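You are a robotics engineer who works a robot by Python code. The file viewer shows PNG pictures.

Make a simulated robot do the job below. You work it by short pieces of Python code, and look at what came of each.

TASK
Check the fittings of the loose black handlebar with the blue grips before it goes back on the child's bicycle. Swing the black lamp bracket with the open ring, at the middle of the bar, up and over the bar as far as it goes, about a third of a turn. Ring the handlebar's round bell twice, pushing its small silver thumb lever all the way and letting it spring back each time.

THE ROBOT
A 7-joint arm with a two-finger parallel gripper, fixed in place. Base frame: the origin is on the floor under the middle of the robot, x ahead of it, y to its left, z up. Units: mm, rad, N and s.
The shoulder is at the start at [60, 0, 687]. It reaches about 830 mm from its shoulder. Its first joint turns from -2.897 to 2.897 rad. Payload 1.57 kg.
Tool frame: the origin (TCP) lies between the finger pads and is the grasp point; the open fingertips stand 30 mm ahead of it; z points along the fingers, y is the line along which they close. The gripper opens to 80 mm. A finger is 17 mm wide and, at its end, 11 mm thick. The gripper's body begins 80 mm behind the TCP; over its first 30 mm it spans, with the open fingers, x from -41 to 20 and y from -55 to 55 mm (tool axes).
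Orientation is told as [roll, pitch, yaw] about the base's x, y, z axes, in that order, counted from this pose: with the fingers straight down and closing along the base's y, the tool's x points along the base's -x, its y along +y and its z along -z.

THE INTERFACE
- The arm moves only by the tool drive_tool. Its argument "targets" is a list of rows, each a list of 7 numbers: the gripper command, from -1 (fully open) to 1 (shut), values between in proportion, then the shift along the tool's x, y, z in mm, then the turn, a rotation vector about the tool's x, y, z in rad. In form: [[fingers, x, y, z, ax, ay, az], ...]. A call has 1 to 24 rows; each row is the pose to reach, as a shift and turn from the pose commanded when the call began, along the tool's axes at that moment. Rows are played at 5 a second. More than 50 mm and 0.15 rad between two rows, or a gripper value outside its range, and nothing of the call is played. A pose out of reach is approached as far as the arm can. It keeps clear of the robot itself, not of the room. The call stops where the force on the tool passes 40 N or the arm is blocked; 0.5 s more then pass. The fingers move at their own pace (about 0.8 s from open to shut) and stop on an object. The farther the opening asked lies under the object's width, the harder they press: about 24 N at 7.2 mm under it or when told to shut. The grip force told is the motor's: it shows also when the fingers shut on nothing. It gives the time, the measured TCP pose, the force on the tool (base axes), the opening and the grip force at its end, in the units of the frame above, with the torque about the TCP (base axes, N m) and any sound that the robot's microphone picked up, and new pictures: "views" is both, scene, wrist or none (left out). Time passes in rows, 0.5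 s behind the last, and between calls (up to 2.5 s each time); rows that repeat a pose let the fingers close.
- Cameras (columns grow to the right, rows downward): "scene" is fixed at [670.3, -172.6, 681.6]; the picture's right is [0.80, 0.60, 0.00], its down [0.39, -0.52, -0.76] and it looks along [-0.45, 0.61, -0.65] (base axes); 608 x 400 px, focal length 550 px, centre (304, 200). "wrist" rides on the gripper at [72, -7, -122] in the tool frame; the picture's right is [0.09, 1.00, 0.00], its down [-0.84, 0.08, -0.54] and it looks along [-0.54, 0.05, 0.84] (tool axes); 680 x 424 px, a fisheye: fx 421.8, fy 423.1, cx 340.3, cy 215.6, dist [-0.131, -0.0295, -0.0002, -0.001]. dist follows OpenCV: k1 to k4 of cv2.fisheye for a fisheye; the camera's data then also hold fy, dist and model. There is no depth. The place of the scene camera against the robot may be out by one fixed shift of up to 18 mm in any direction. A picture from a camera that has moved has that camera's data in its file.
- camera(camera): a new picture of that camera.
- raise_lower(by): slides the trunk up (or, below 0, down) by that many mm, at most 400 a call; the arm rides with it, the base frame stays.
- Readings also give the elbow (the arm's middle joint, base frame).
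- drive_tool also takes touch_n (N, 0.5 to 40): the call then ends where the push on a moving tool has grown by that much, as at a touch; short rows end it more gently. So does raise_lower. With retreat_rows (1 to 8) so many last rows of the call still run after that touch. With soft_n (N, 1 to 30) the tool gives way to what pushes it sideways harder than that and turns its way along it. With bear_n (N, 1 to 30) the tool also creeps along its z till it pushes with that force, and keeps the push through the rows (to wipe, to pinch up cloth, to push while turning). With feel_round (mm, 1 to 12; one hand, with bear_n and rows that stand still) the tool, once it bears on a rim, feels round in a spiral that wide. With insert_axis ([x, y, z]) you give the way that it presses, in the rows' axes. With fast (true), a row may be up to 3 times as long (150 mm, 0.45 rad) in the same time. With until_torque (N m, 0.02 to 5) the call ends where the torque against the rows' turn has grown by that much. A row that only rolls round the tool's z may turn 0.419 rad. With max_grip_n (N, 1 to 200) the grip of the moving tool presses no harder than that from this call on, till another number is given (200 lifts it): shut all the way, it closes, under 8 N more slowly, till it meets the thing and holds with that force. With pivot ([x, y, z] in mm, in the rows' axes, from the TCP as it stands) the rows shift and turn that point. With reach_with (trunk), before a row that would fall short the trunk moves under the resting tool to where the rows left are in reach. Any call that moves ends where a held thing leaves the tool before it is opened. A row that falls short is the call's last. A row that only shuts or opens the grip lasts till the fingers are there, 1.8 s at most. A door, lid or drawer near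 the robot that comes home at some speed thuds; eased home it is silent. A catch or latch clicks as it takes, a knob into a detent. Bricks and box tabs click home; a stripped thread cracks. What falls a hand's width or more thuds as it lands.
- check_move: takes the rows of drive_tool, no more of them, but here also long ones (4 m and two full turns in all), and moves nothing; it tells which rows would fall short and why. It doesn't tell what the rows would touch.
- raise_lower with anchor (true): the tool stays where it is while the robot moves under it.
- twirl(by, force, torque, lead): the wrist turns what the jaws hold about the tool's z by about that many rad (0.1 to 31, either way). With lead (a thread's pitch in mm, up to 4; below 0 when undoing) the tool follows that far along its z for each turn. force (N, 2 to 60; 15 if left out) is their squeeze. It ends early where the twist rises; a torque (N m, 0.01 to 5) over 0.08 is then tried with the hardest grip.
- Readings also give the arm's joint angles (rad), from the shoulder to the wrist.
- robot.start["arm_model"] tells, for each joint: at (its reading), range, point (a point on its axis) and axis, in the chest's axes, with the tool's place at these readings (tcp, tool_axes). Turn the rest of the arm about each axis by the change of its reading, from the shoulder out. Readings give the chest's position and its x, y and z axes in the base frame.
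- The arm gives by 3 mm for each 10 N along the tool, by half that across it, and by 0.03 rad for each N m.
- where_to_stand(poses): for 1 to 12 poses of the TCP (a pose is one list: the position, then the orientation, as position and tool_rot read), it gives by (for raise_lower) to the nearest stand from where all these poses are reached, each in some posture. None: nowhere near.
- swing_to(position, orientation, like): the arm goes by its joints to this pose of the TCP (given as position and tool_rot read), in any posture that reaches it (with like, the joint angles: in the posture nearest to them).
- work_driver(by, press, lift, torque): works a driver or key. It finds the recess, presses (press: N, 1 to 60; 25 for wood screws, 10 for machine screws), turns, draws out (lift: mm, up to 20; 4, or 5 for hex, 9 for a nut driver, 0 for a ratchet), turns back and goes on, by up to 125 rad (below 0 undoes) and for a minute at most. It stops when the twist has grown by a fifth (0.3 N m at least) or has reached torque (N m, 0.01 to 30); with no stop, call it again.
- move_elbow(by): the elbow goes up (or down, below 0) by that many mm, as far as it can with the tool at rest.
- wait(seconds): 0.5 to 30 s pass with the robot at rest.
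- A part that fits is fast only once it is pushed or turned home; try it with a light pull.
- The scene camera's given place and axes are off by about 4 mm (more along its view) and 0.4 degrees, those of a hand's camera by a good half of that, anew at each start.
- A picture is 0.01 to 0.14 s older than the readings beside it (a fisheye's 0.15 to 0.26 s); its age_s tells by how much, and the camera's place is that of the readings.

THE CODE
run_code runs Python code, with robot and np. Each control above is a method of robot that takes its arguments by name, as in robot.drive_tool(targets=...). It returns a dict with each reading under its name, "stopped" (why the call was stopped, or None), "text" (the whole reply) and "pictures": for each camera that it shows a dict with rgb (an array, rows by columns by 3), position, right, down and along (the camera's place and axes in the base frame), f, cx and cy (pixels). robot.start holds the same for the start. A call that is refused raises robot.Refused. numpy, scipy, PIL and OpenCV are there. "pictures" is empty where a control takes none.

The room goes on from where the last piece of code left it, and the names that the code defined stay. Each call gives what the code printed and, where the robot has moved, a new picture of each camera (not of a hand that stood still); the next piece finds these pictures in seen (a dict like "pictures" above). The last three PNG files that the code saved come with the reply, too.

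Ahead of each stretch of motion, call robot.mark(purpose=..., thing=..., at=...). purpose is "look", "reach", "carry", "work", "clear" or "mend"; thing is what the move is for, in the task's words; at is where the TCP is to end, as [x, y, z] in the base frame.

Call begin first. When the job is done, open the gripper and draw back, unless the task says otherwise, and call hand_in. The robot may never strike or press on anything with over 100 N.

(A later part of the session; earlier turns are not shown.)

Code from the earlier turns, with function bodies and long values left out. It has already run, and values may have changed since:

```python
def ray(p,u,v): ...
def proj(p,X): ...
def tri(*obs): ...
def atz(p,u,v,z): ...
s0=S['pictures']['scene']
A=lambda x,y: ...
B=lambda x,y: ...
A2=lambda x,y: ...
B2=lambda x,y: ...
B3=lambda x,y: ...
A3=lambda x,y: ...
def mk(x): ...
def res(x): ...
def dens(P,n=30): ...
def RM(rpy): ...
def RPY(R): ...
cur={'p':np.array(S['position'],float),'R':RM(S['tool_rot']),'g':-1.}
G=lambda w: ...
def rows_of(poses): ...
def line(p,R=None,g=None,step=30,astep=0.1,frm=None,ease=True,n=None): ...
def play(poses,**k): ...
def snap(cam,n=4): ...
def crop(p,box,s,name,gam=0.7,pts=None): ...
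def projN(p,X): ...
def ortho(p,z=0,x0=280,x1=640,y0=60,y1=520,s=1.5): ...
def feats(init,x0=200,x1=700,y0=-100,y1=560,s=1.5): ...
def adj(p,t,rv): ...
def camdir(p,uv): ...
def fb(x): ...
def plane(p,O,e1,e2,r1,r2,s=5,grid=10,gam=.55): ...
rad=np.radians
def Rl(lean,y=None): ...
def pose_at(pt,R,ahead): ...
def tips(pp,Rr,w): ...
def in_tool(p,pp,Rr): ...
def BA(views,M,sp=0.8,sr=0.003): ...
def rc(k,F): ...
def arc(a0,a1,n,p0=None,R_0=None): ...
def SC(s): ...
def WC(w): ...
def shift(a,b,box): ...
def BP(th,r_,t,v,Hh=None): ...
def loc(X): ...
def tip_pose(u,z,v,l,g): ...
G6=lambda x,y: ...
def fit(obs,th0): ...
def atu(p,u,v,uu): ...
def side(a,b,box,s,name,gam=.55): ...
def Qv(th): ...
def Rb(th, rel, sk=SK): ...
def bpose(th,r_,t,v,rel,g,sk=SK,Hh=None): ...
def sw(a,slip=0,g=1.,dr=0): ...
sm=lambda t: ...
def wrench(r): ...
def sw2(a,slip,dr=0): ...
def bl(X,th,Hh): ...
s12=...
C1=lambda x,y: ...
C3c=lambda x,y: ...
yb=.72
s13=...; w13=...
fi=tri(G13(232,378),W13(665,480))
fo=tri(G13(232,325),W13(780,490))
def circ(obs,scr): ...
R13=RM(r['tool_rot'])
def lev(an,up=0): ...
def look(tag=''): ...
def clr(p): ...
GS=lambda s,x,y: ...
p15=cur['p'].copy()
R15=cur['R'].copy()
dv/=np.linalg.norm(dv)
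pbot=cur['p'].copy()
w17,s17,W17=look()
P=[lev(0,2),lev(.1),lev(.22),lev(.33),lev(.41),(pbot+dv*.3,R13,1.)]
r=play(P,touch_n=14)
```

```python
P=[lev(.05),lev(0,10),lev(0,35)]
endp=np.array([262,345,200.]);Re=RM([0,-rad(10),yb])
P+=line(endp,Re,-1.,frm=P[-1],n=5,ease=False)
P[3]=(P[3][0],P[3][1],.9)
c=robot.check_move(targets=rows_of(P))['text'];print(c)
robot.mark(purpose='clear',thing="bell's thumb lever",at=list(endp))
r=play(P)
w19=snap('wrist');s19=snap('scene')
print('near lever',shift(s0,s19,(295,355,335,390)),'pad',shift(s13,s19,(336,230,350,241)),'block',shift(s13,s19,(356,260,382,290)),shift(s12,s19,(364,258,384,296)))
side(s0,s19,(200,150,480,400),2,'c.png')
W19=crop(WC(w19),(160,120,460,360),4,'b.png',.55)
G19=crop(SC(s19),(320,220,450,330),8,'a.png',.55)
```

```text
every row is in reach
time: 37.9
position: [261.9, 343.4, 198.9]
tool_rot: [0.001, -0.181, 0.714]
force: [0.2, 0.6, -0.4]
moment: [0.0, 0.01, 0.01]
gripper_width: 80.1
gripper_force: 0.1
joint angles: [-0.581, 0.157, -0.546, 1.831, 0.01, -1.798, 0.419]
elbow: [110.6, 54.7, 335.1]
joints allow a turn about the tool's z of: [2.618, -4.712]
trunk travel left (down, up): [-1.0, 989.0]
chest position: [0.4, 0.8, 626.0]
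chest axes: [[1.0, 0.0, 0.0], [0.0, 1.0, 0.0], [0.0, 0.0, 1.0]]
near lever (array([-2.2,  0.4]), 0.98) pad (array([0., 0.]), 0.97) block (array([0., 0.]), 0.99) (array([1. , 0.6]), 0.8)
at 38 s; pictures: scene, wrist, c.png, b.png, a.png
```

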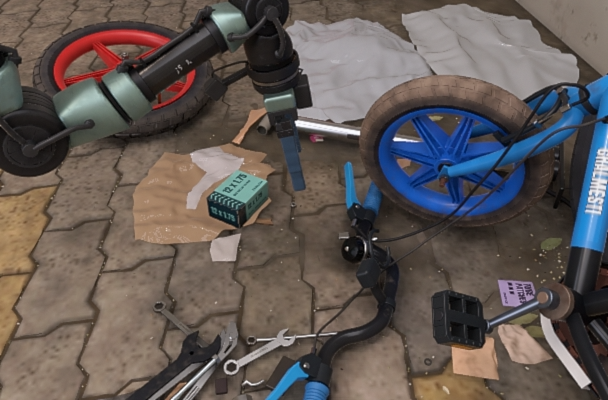

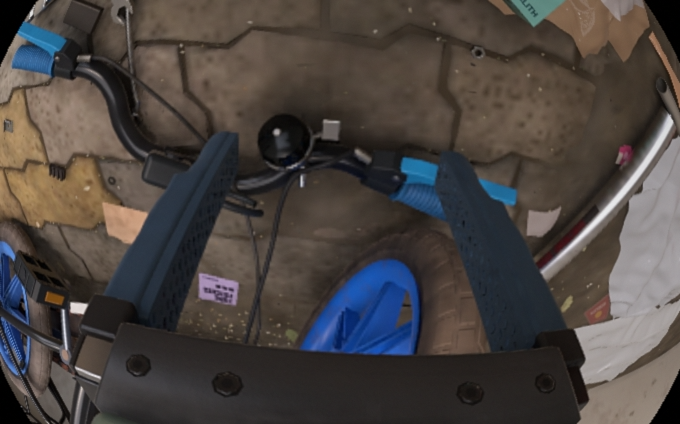

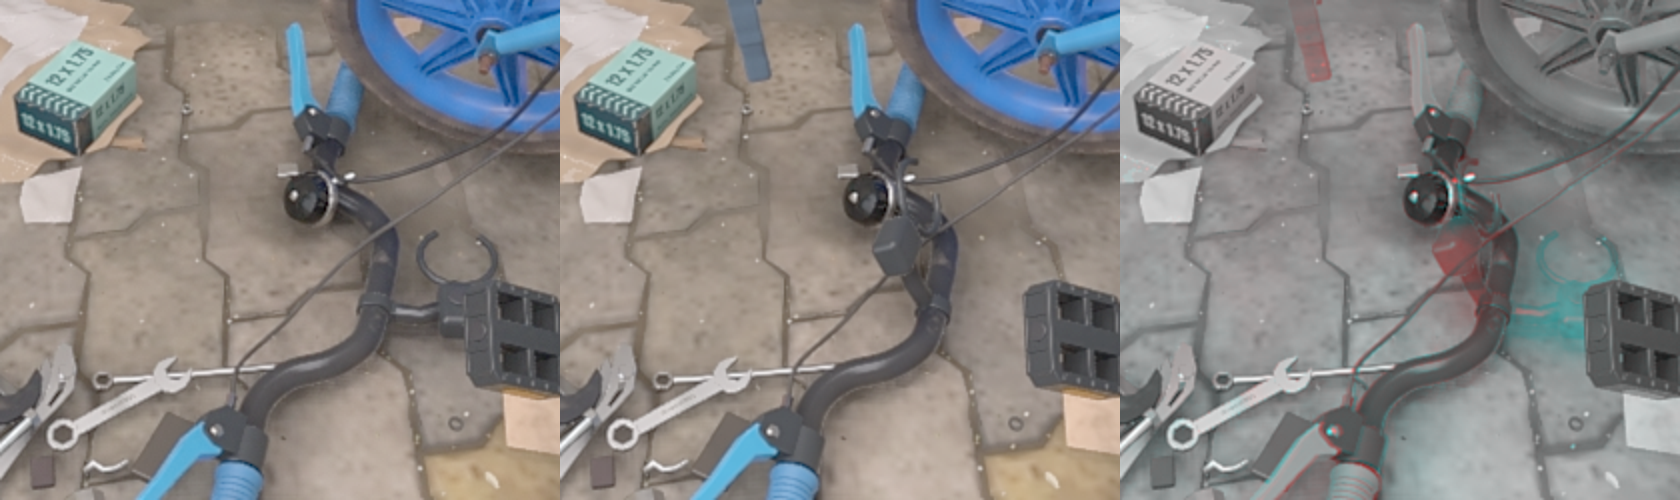

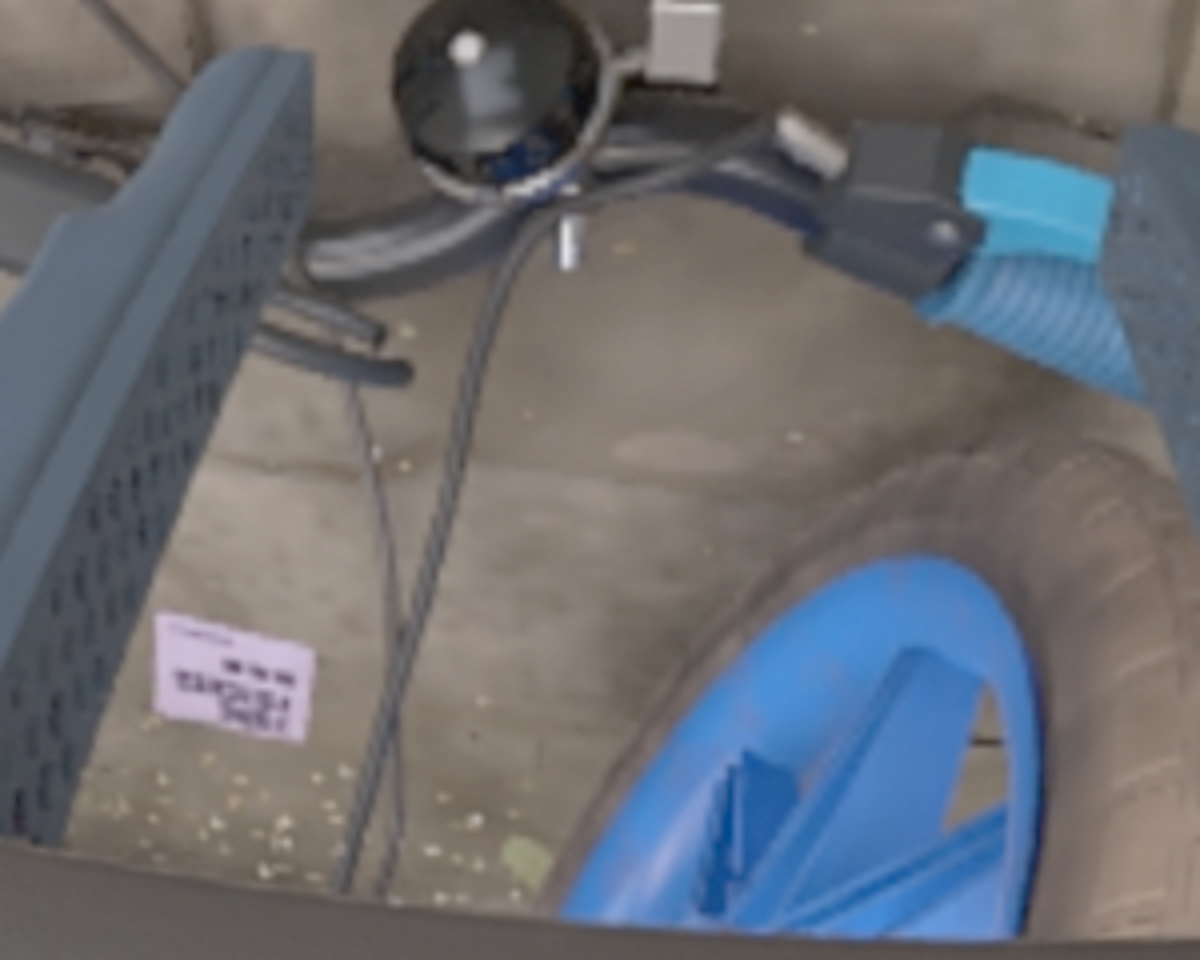

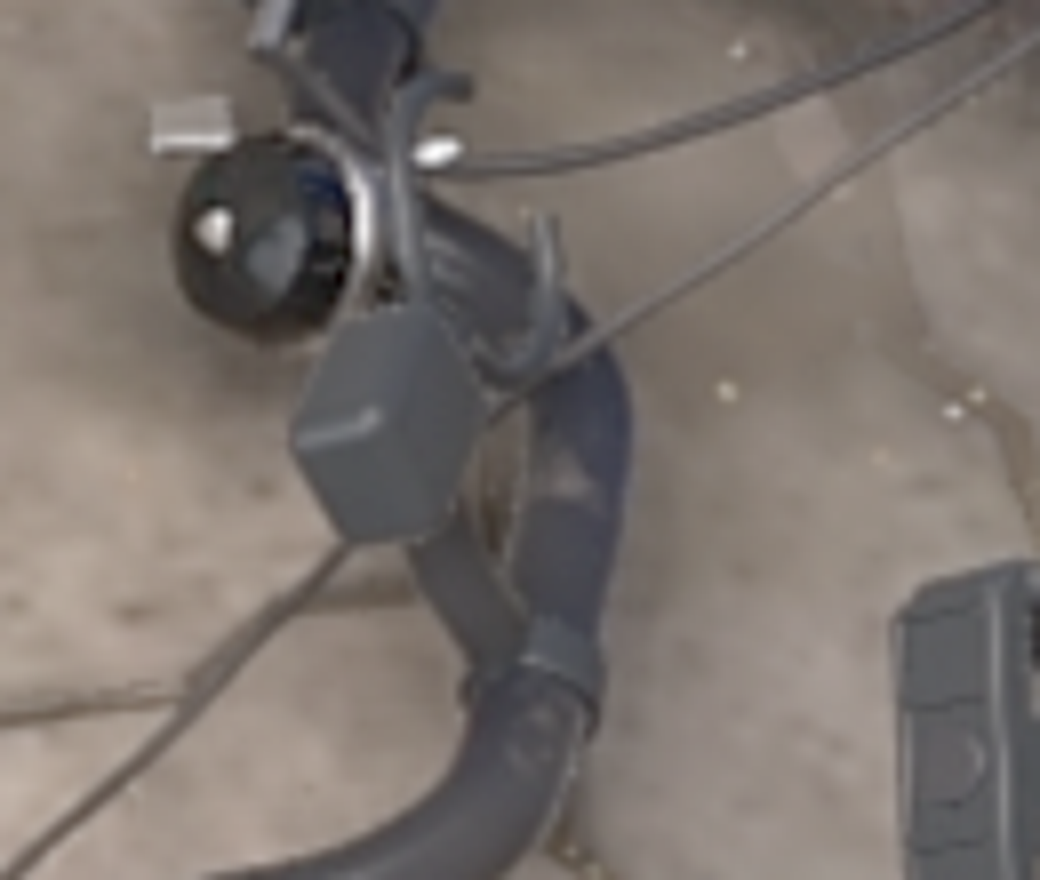

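```python
xf=fit([('tip2',G19(465,87)),('tip1',G19(545,215)),('collar',G19(533,697)),('tip1',W19(381,336)),('tip2',W19(408,372))],122)
xg=fit([('tip2',G19(465,87)),('tip1',G19(545,215)),('collar',G19(533,697)),('tip1',(WC(w13),211,248.5)),('tip2',(WC(w13),202,269))],122)
print('bar tilt deg',np.degrees(xf[2]/65),np.degrees(xg[2]/65))
print('cable check',[loc(tri(G19(*a),(WC(w13),)+b)[0]) for a,b in[((545,215),(211,248.5)),((465,87),(202,269))]])
```

```text
angle,du,dz,dv,dyaw [123.701   0.396  -2.847  -4.821  -0.016] res [-1.2  0.9 -1.2  0.4  0.3 -0.4  1.1  1.3 -0.8  0.3]
angle,du,dz,dv,dyaw [123.642   0.396  -4.997  -1.922  -0.018] res [-0.9  0.6 -0.9  0.1  0.5 -1.   0.2  0.7 -0.4  0. ]
bar tilt deg -2.509506680239597 -4.404501734674965
cable check [array([-14.6,  27.7,  87.7]), array([-33.3,  54.7,  91.1])]
at 38 s; pictures: none, as the robot has not moved
```

Request:
hand_in()

```text
Handed in.
```

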